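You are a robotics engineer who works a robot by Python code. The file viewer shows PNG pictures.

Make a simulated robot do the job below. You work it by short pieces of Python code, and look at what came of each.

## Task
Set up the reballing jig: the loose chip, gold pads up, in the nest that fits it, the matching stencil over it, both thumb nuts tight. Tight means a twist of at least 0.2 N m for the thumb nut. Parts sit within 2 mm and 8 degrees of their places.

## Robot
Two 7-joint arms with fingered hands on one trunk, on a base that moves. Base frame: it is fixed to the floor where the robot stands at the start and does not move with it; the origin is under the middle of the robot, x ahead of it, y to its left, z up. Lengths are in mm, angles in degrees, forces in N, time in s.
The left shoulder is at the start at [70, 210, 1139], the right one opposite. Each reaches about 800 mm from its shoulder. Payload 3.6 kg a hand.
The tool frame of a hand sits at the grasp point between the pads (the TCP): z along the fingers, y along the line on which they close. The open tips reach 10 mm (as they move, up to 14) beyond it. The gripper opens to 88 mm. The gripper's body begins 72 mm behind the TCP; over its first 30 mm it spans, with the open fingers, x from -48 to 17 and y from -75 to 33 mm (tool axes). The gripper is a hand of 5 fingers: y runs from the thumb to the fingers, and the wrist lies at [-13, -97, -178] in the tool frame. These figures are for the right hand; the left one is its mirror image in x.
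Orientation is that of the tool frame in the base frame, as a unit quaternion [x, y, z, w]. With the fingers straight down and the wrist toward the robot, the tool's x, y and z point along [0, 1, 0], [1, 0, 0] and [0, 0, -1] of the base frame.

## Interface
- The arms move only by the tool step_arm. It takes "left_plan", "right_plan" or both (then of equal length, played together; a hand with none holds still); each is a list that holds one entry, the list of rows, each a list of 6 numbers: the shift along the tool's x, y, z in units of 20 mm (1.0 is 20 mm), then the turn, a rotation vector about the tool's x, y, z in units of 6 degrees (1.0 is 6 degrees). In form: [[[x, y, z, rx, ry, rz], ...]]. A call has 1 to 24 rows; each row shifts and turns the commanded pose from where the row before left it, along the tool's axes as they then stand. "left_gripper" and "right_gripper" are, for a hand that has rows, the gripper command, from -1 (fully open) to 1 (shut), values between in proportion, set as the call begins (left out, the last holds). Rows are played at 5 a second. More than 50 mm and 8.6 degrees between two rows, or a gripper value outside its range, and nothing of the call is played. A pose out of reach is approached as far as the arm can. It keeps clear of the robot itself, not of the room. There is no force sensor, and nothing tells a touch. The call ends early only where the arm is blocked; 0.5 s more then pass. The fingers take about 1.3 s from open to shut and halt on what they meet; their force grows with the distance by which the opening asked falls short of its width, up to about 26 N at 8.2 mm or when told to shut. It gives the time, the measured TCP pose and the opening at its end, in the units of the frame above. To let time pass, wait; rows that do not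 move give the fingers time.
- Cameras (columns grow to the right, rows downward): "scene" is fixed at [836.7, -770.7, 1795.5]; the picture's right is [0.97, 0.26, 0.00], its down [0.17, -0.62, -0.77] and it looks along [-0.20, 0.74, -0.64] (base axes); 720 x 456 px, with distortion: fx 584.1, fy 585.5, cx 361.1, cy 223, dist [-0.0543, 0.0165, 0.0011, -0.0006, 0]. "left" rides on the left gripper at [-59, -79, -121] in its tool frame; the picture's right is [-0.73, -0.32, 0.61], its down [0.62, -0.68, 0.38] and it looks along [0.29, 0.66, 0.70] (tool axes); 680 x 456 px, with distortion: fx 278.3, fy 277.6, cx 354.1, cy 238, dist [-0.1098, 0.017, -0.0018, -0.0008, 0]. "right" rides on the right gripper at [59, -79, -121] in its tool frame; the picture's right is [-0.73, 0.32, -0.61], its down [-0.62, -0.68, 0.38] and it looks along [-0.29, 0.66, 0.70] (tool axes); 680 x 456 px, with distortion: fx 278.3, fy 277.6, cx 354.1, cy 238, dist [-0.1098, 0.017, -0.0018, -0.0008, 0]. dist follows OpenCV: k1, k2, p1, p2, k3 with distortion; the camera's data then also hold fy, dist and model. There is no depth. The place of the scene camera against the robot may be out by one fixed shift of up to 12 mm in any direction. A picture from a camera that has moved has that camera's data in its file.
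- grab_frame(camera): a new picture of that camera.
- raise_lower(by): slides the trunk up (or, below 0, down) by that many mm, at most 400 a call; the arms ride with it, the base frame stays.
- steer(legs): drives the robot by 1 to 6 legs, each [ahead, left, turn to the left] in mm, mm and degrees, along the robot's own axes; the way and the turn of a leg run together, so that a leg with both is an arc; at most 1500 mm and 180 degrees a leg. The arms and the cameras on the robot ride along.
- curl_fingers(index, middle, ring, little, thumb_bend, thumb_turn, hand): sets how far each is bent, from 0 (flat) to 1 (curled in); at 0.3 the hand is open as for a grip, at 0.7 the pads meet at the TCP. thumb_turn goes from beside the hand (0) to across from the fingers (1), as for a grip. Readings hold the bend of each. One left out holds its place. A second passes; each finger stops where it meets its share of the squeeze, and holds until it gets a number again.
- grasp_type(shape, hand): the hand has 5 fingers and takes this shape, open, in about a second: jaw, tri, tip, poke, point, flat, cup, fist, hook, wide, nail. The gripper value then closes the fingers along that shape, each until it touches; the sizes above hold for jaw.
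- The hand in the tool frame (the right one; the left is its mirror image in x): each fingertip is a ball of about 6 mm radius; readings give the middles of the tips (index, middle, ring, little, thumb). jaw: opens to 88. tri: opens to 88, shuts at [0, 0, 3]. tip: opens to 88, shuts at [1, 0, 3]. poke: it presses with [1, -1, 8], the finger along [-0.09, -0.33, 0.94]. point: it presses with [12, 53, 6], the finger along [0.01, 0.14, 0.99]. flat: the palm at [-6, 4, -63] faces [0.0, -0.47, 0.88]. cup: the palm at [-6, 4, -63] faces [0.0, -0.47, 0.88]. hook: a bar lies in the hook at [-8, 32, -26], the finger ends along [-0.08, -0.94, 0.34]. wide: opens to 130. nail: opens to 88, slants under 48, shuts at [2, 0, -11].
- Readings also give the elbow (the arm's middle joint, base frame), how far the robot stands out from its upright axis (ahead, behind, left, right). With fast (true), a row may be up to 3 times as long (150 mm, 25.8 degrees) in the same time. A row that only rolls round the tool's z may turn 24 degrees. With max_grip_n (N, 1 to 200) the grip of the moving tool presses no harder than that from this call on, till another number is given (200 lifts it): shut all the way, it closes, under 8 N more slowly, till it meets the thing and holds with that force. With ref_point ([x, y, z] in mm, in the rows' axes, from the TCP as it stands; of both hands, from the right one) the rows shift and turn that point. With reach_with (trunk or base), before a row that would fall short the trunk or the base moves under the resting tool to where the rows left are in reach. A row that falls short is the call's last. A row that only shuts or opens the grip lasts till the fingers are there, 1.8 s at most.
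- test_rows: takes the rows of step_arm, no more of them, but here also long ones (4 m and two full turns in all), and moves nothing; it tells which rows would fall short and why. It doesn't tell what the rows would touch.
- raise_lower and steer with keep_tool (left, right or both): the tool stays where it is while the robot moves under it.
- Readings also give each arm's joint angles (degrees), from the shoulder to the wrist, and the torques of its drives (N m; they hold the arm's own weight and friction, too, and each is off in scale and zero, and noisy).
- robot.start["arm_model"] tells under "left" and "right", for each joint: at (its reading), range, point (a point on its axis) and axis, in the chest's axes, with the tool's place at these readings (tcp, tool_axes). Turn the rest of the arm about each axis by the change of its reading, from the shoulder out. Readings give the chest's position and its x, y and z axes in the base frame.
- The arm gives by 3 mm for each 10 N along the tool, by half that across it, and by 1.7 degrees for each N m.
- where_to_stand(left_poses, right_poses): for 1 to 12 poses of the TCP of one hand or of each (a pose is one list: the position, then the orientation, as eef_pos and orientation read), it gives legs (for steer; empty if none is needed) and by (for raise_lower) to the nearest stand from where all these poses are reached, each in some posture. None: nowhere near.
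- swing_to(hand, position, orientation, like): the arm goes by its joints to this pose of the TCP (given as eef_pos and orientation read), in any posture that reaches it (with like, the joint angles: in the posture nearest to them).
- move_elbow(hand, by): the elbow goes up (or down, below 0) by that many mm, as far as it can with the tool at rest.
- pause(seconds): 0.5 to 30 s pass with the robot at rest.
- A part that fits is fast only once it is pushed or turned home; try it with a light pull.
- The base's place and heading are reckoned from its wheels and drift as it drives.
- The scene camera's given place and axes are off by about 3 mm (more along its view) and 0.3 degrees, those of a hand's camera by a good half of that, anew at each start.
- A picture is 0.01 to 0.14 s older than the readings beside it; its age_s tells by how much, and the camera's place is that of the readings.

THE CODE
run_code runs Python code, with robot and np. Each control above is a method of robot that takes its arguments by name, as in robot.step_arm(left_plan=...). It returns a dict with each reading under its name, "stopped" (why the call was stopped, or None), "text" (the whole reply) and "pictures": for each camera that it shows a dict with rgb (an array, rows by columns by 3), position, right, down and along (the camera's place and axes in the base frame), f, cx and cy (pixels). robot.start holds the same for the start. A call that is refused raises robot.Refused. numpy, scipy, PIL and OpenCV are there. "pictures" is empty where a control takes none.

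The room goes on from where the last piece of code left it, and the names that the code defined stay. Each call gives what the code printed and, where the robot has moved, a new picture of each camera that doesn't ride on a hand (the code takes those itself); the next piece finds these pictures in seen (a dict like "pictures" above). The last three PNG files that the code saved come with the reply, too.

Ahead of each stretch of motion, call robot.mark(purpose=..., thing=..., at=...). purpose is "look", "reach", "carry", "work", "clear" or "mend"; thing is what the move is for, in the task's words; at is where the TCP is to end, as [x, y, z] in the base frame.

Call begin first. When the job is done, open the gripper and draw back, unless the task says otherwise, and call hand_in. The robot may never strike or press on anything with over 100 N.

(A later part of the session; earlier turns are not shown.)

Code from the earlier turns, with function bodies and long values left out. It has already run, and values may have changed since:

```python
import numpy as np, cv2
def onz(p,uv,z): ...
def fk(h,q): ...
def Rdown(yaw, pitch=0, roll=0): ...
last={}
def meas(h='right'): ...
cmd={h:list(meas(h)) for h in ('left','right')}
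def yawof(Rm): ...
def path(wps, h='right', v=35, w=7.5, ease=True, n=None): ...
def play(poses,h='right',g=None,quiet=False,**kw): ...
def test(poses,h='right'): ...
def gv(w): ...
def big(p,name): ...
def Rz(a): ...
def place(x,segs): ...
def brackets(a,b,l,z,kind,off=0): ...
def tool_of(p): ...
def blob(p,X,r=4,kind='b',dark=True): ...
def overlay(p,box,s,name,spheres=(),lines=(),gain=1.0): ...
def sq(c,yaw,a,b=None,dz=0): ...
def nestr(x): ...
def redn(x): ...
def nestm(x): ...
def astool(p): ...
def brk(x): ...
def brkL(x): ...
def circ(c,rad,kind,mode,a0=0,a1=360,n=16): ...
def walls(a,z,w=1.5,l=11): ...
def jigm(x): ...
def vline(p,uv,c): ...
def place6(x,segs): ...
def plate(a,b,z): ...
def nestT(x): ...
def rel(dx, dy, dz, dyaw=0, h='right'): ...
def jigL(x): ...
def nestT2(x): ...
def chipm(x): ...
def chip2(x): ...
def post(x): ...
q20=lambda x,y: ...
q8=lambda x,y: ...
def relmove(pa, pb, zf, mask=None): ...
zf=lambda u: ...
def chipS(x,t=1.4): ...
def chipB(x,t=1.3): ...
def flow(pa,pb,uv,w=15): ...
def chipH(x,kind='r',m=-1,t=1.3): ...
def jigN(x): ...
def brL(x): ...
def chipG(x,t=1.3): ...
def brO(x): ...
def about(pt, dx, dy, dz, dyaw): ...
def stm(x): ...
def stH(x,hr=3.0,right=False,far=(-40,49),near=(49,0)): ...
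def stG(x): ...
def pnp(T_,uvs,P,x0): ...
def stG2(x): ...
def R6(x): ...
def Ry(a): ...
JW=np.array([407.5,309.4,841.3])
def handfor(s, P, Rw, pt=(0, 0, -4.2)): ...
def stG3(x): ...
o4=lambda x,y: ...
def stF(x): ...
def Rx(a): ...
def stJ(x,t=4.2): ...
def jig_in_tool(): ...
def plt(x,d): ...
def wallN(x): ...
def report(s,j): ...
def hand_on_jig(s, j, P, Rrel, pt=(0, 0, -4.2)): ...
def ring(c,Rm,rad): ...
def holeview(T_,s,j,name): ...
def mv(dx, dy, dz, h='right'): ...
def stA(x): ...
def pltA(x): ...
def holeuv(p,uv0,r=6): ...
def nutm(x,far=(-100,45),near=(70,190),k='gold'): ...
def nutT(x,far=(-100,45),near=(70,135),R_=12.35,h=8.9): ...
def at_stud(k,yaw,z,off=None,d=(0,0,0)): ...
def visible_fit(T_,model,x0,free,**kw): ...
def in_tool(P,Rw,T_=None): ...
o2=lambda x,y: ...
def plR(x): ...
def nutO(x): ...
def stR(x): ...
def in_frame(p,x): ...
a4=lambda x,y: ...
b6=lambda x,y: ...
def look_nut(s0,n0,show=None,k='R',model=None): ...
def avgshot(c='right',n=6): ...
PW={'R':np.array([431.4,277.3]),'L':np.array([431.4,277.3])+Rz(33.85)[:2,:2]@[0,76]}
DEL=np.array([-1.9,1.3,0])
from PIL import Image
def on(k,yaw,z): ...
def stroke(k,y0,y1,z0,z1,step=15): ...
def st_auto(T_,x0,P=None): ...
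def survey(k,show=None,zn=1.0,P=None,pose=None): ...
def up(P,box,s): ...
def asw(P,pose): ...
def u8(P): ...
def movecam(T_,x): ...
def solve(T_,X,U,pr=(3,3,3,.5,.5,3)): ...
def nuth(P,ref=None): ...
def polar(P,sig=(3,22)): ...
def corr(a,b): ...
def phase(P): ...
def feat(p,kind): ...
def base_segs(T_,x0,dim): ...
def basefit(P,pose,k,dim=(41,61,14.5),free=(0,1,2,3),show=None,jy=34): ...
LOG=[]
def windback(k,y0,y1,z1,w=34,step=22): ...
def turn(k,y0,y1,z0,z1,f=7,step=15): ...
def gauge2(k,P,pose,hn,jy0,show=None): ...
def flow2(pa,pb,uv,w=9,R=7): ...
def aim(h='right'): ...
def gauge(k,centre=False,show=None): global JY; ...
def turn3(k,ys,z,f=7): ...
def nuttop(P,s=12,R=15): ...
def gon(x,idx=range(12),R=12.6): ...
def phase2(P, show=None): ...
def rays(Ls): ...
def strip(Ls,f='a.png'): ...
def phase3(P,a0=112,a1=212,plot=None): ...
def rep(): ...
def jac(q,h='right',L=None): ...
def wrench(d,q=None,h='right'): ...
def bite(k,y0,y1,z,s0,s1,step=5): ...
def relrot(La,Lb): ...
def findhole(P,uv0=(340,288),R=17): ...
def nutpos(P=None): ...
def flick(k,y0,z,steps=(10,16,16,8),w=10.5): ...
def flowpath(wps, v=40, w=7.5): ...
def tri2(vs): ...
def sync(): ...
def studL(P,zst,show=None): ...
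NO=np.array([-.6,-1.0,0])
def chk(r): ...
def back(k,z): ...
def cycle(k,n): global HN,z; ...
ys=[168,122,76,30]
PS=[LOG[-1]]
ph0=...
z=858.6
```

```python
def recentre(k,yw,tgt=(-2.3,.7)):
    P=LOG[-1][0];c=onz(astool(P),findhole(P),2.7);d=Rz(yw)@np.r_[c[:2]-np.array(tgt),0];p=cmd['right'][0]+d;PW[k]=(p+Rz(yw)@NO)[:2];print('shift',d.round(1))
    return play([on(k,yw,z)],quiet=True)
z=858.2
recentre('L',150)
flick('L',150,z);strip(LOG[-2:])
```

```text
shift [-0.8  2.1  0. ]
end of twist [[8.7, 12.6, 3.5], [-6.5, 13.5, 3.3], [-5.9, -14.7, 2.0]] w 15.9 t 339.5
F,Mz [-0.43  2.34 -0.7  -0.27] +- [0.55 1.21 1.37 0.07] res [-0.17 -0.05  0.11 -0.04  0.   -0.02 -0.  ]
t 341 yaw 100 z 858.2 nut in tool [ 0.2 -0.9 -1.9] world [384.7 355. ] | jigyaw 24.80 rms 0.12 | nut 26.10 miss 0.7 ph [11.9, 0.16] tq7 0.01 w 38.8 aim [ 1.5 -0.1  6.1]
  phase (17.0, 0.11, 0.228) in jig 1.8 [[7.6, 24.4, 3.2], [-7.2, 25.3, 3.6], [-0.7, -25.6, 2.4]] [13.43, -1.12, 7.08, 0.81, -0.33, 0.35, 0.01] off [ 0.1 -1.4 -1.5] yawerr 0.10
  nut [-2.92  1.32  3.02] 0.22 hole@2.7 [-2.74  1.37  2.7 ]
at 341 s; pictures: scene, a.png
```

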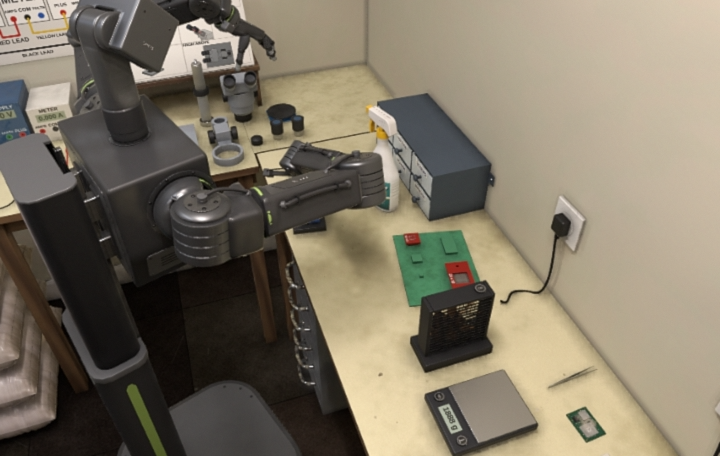

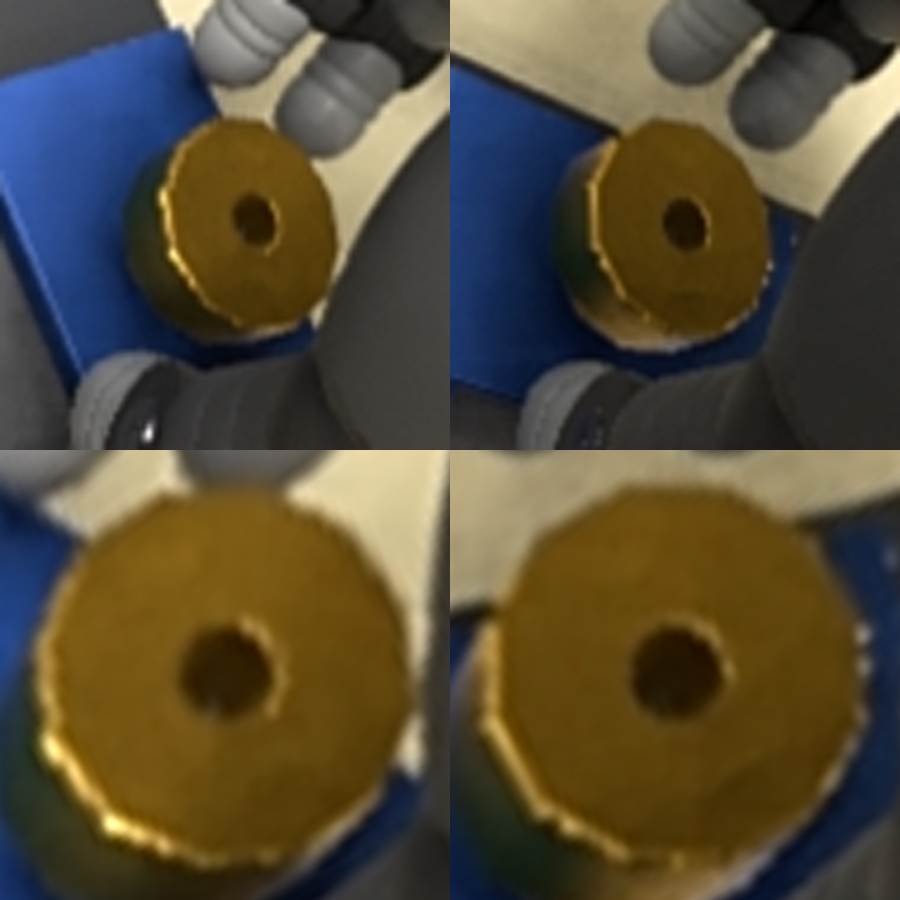

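```python
flick('L',100,z);strip(LOG[-2:])
```

```text
end of twist [[7.5, 12.7, 3.0], [-7.3, 12.5, 3.2], [-6.8, -14.7, 0.6]] w 15.1 t 343.6
F,Mz [-3.8   1.13  1.93 -0.14] +- [0.49 0.84 1.14 0.07] res [ 0.3  -0.65  0.13 -0.65  0.09 -0.   -0.02]
t 345 yaw 50 z 858.2 nut in tool [ 24.4 -20.  -40.5] world [416.9 359.6] | jigyaw 24.60 rms 0.16 | nut 39.98 miss 16.0 ph [-6.7, 0.09] tq7 0.1 w 38.4 aim [1.1 0.2 5.6]
  phase (26.5, 0.172, 0.223) in jig 1.1 [[6.9, 23.7, 2.8], [-7.2, 24.8, 2.6], [0.2, -26.2, 1.3]] [12.77, -1.34, 6.16, 0.89, -0.5, -0.09, 0.1] off [ 1.7 -0.1 -0.3] yawerr -0.13
  nut [-3.13  1.29  2.79] 0.25 hole@2.7 [-3.26  1.1   2.7 ]
at 345 s; pictures: scene, a.png
```

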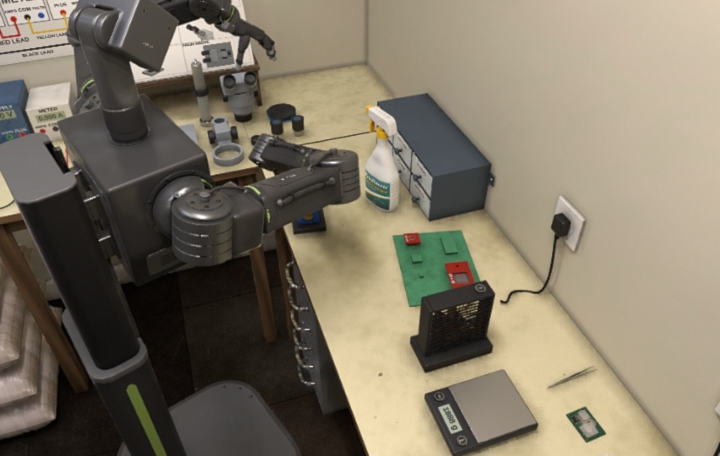

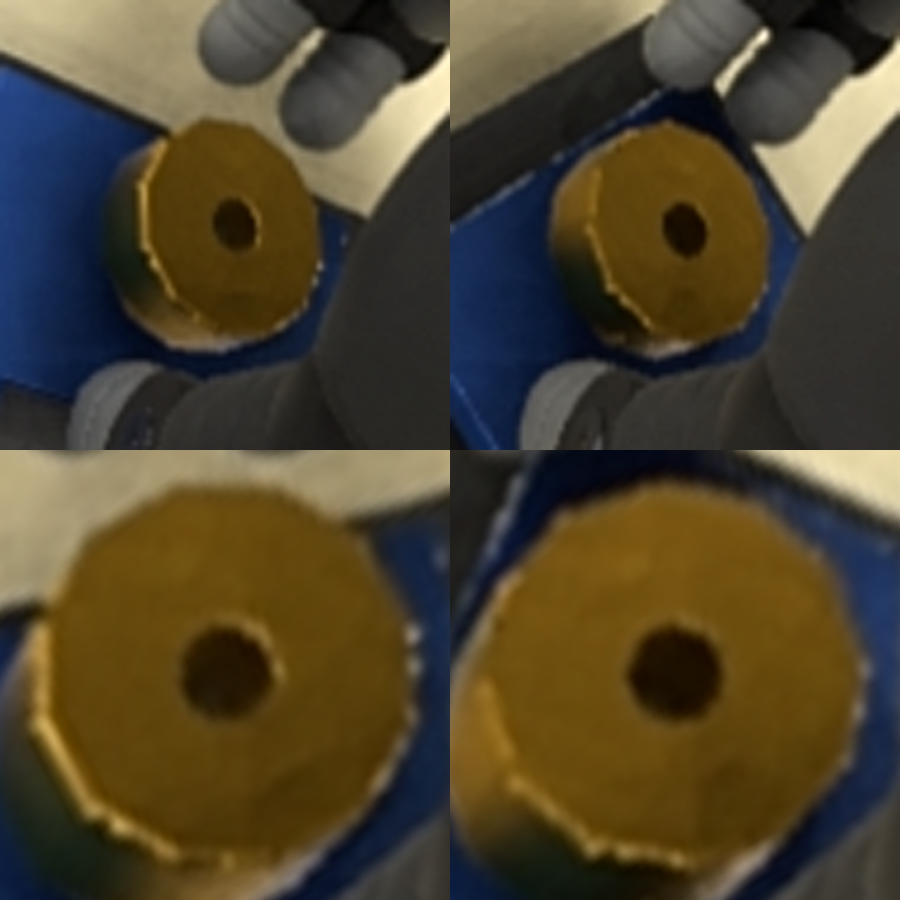

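```python
flick('L',50,z,steps=(9,9));strip(LOG[-2:])
```

```text
end of twist [[8.2, 12.3, 2.6], [-6.7, 14.0, 2.9], [-4.5, -16.4, 1.7]] w 15.3 t 347.3
F,Mz [ 2.36 -0.6   0.25 -0.19] +- [0.53 0.73 1.17 0.07] res [ 0.77 -0.49 -0.32 -0.26  0.07  0.03 -0.01]
t 349 yaw 32 z 858.2 nut in tool [-1.8 -1.  -0.1] world [385.3 351.4] | jigyaw 24.49 rms 0.14 | nut 24.74 miss 0.5 ph [7.0, 0.11] tq7 0.0 w 38.8 aim [ 1.1 -0.1  5.7]
  phase (6.5, 0.064, 0.198) in jig 29.0 [[6.8, 24.9, 2.8], [-7.3, 24.9, 3.3], [0.7, -25.2, 1.5]] [12.18, -0.16, 5.49, -0.23, -0.48, -0.22, 0.0] off [ 1.2 -1.  -0.7] yawerr 0.10
  nut [-3.52  0.77  2.93] 0.12 hole@2.7 [-3.61  0.4   2.7 ]
at 349 s; pictures: scene, a.png
```

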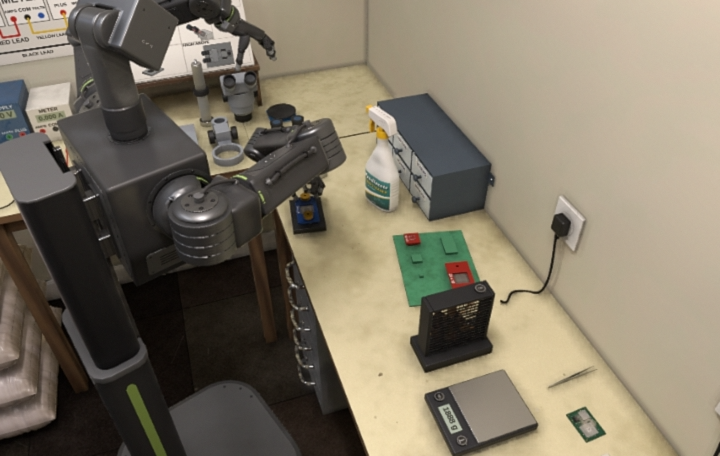

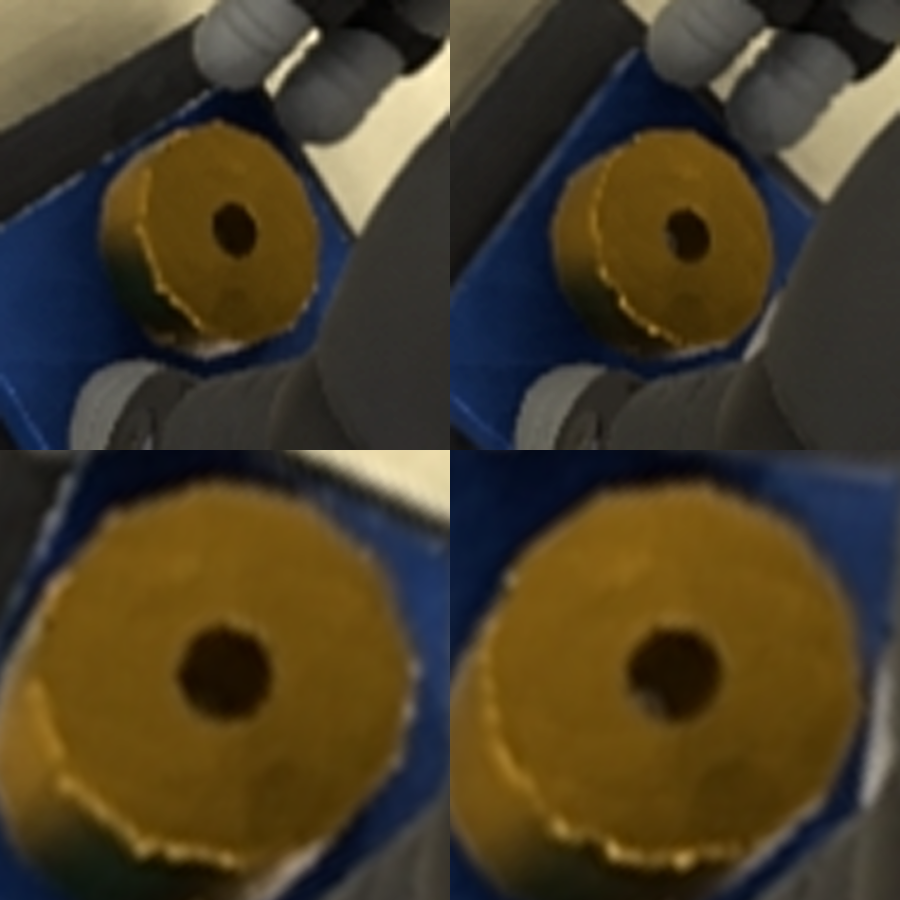

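```python
sync();p0=cmd['right'][0].copy()
robot.mark(purpose='clear',thing='reballing jig',at=[450,290,1000])
ps=path([(p0+[0,0,9],Rdown(32))],v=12,ease=False)
_sv=list(cmd['right']);cmd['right']=list(ps[-1])
ps+=flowpath([(p0+[1,-1,40],34),(p0+[20,-18,90],48),([450,290,1000],65)],v=30)
cmd['right']=_sv;test(ps)
r=play(ps[:2],g=gv(44),quiet=True) if False else None
r=play(ps,g=gv(70));print('short' in r['text'])
PZ=avgshot(n=4);Image.fromarray(up(PZ,(0,0,680,456),2)).save('a.png')
SZ=avgshot('scene',n=3);Image.fromarray(up(SZ,(0,0,720,456),2)).save('b.png')
LZ=avgshot('left',n=3);Image.fromarray(up(LZ,(420,0,680,330),3)).save('c.png')
```

```text
every row is in reach
right fingertips at the last pose, as now bent (base frame): [[454.0, 315.0, 997.0], [467.0, 310.0, 997.0], [467.0, 275.0, 1047.0], [475.0, 270.0, 1053.0], [439.0, 266.0, 998.0]]
t 351.2 stop None pos [ 449.2  290.7 1001.2] cmd [ 450.  290. 1000.] yaw 64.7 roterr [ 0.34 -0.07 -0.29] w 68.7 tips [5.6, 41.1, 3.4] [0.5, -41.5, 2.0]
False
at 351 s; pictures: scene, a.png, b.png, c.png
```

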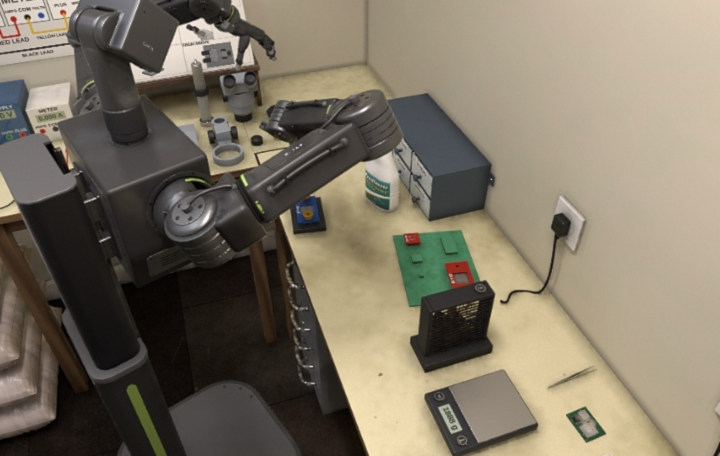

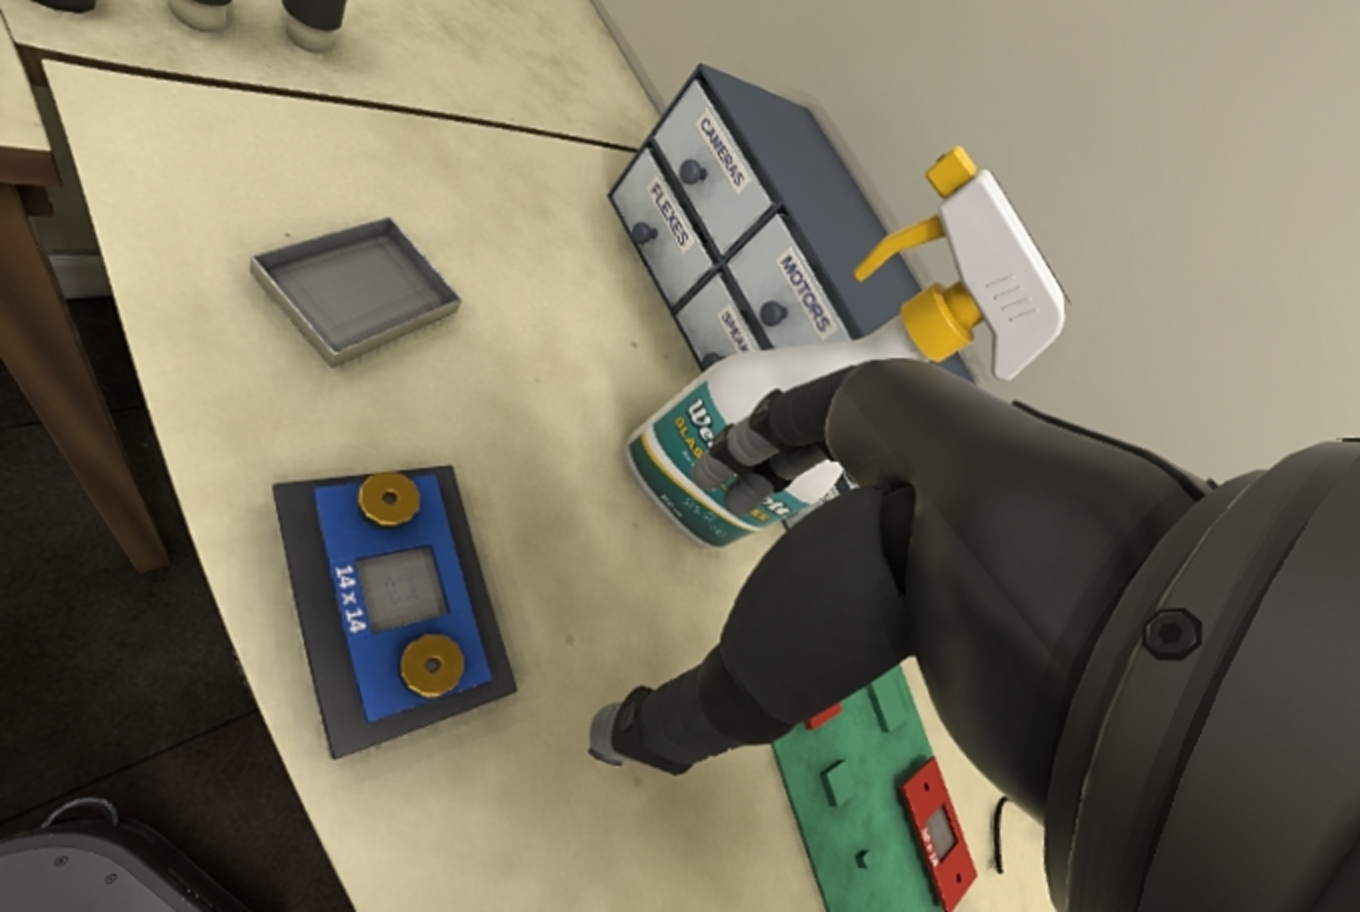

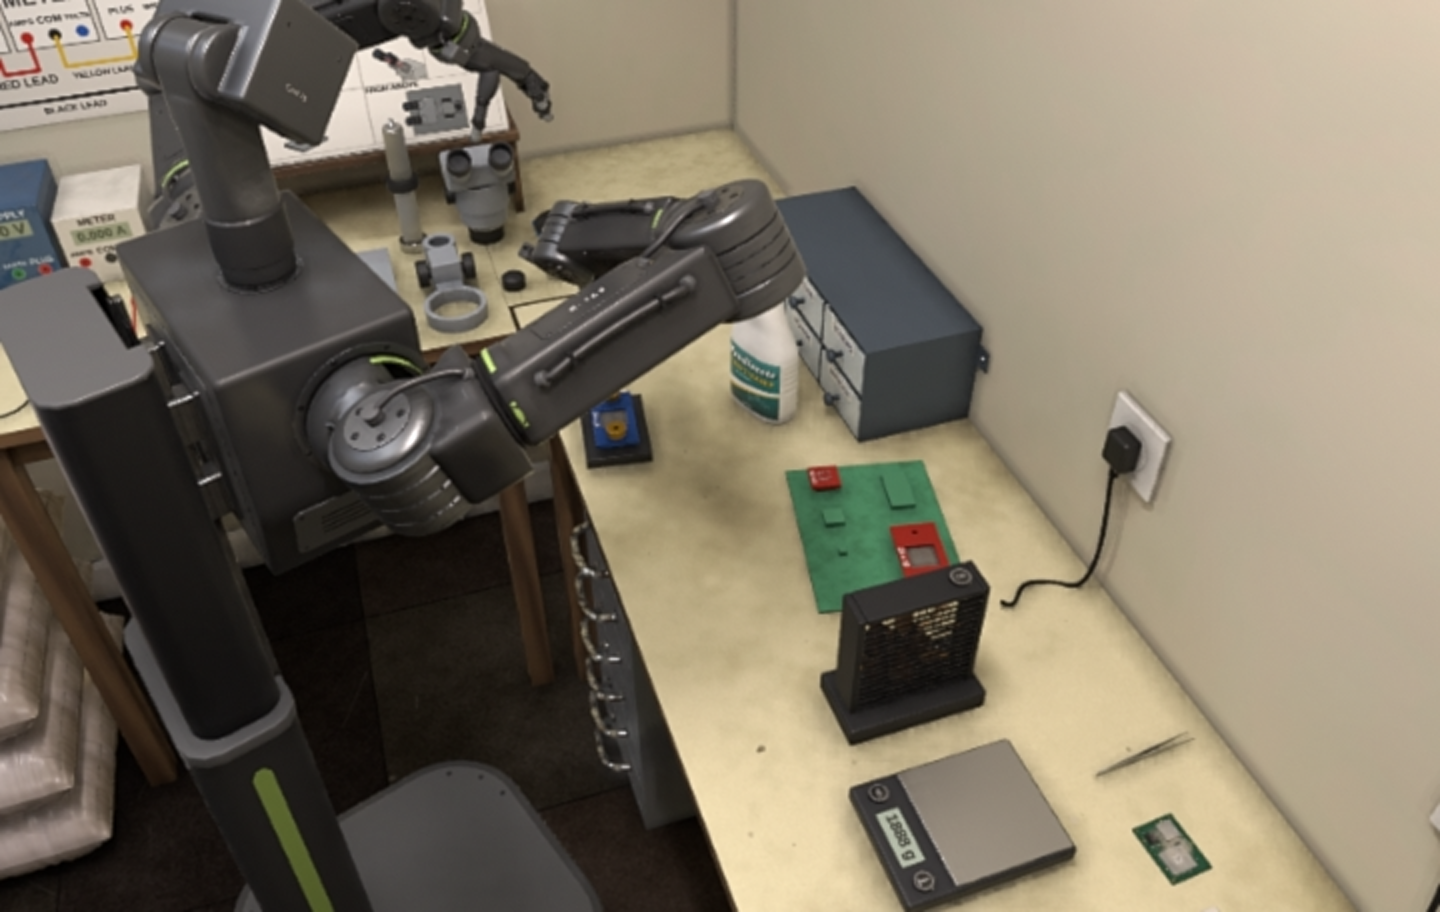

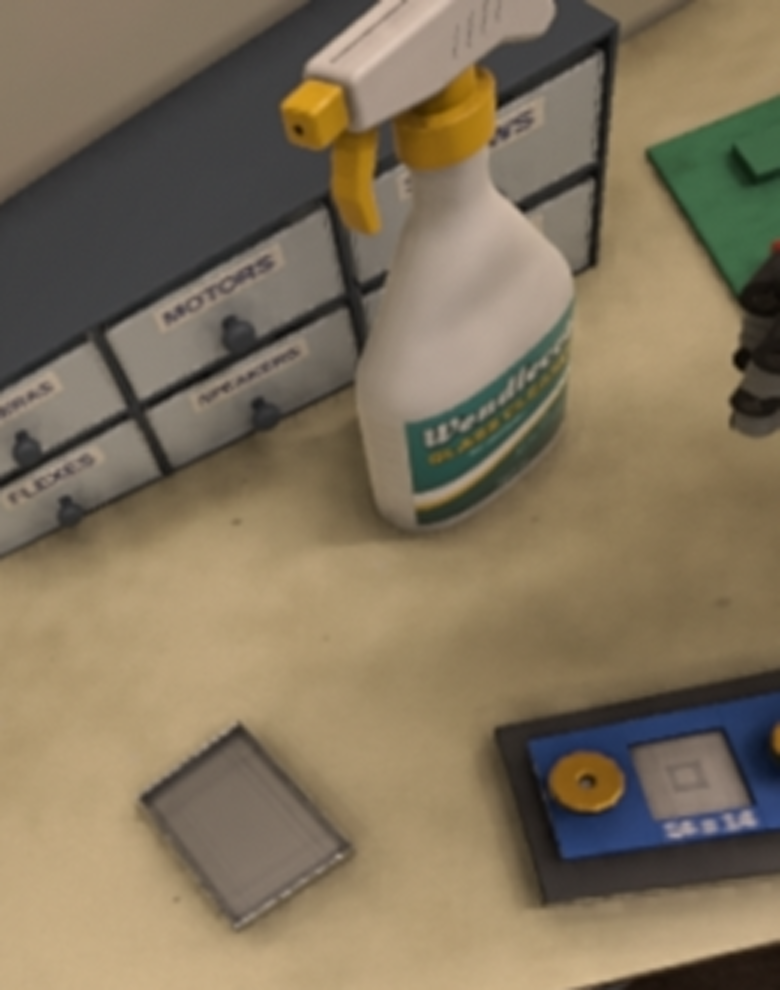

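```python
p,Rm=cmd['right'];yw=yawof(Rm);T_=astool(PZ);PW['L']=np.array([385.5,350.5])
T_,sd,sb=studL(PZ,851.5)
x,e,n,_=basefit(PZ,(p-[0,0,1.8],Rm),'L',jy=24.7);cj=p+Rz(yw)@(x[:3]-DEL);print('jig centre',cj.round(1),'start',JW,'moved %.1f'%np.linalg.norm(cj[:2]-JW[:2]),'yaw %.1f'%((x[3]+yw)%360))
for uv0 in ((194.5,248.5),(216,332)):
    c=onz(T_,uv0,sd[2]+13);print('nut',c.round(1),((Rz(-x[3])@(c-x[:3]))).round(1))
S00=robot.start['pictures']['scene']['rgb']
Image.fromarray(np.vstack([up(dict(rgb=S00),(230,60,640,456),2),up(SZ,(230,60,640,456),2)])).save('a.png')
Image.fromarray(up(PZ,(125,222,270,385),6)).save('b.png')
```

```text
stencil: stud [  24.35   86.65 -144.25] yaw 24.75 0.31 184
base: stud [  25.01   86.21 -161.17] yaw 24.94 0.18 232
jig centre [400.4 315.8 838.8] start [407.5 309.4 841.3] moved 9.5 yaw 24.9
nut [  24.1   86.4 -131.3] [-0.8 37.6 29.9]
nut [ -24.2   29.2 -131.3] [ -0.9 -37.3  29.9]
at 351 s; pictures: a.png, b.png
```

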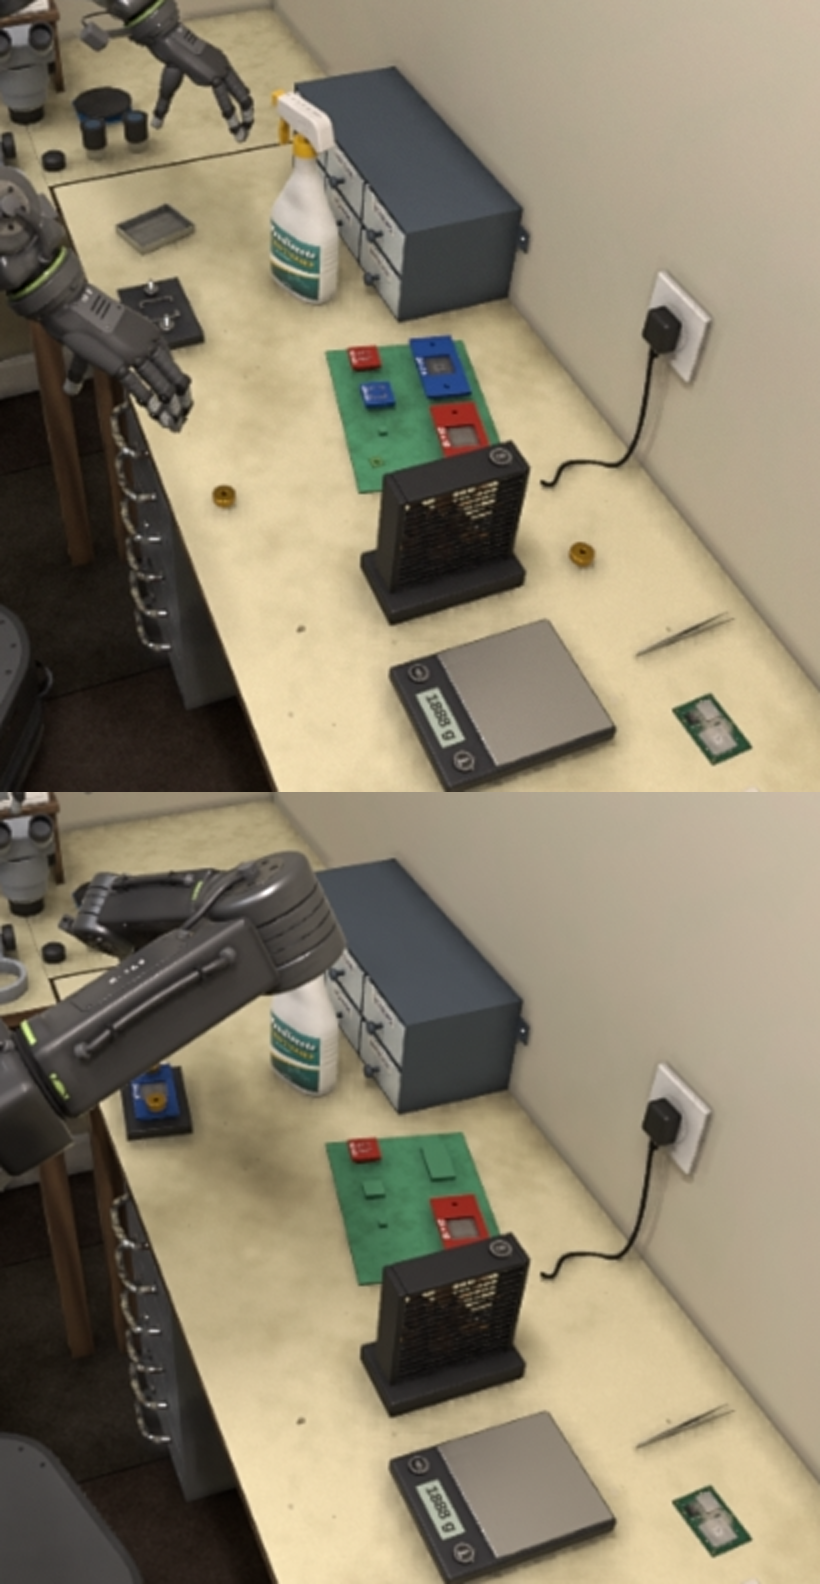

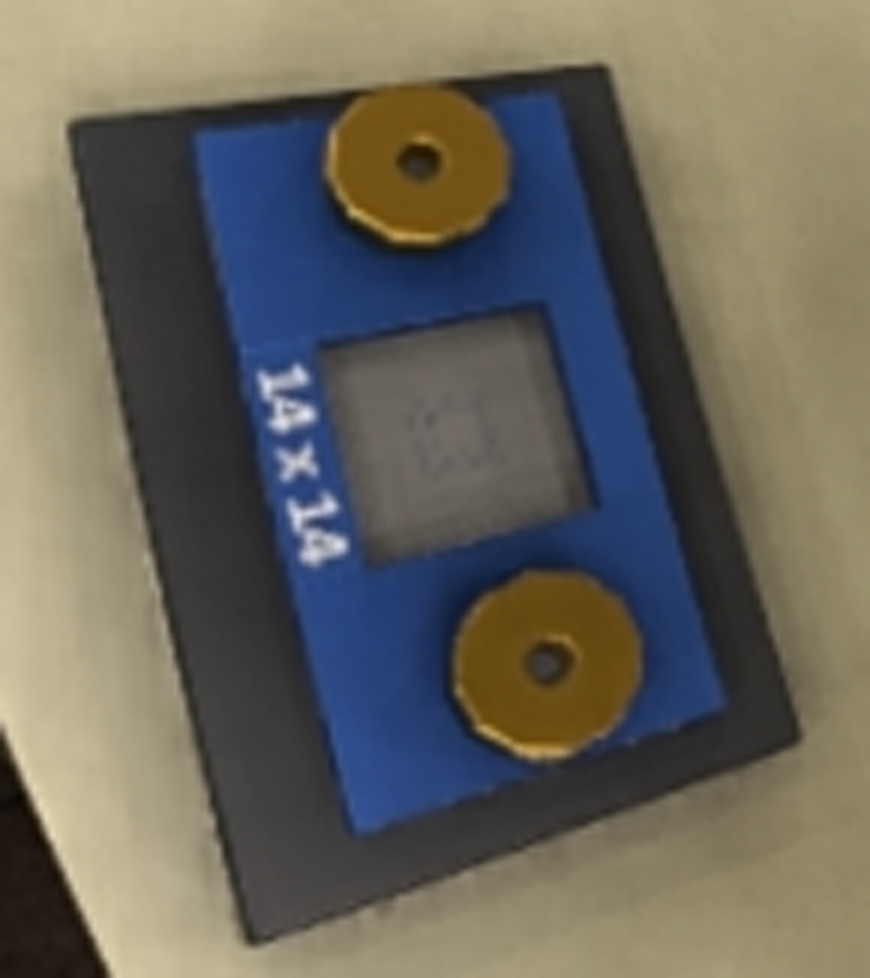

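Request:
hand_in()

```text
Handed in.
```

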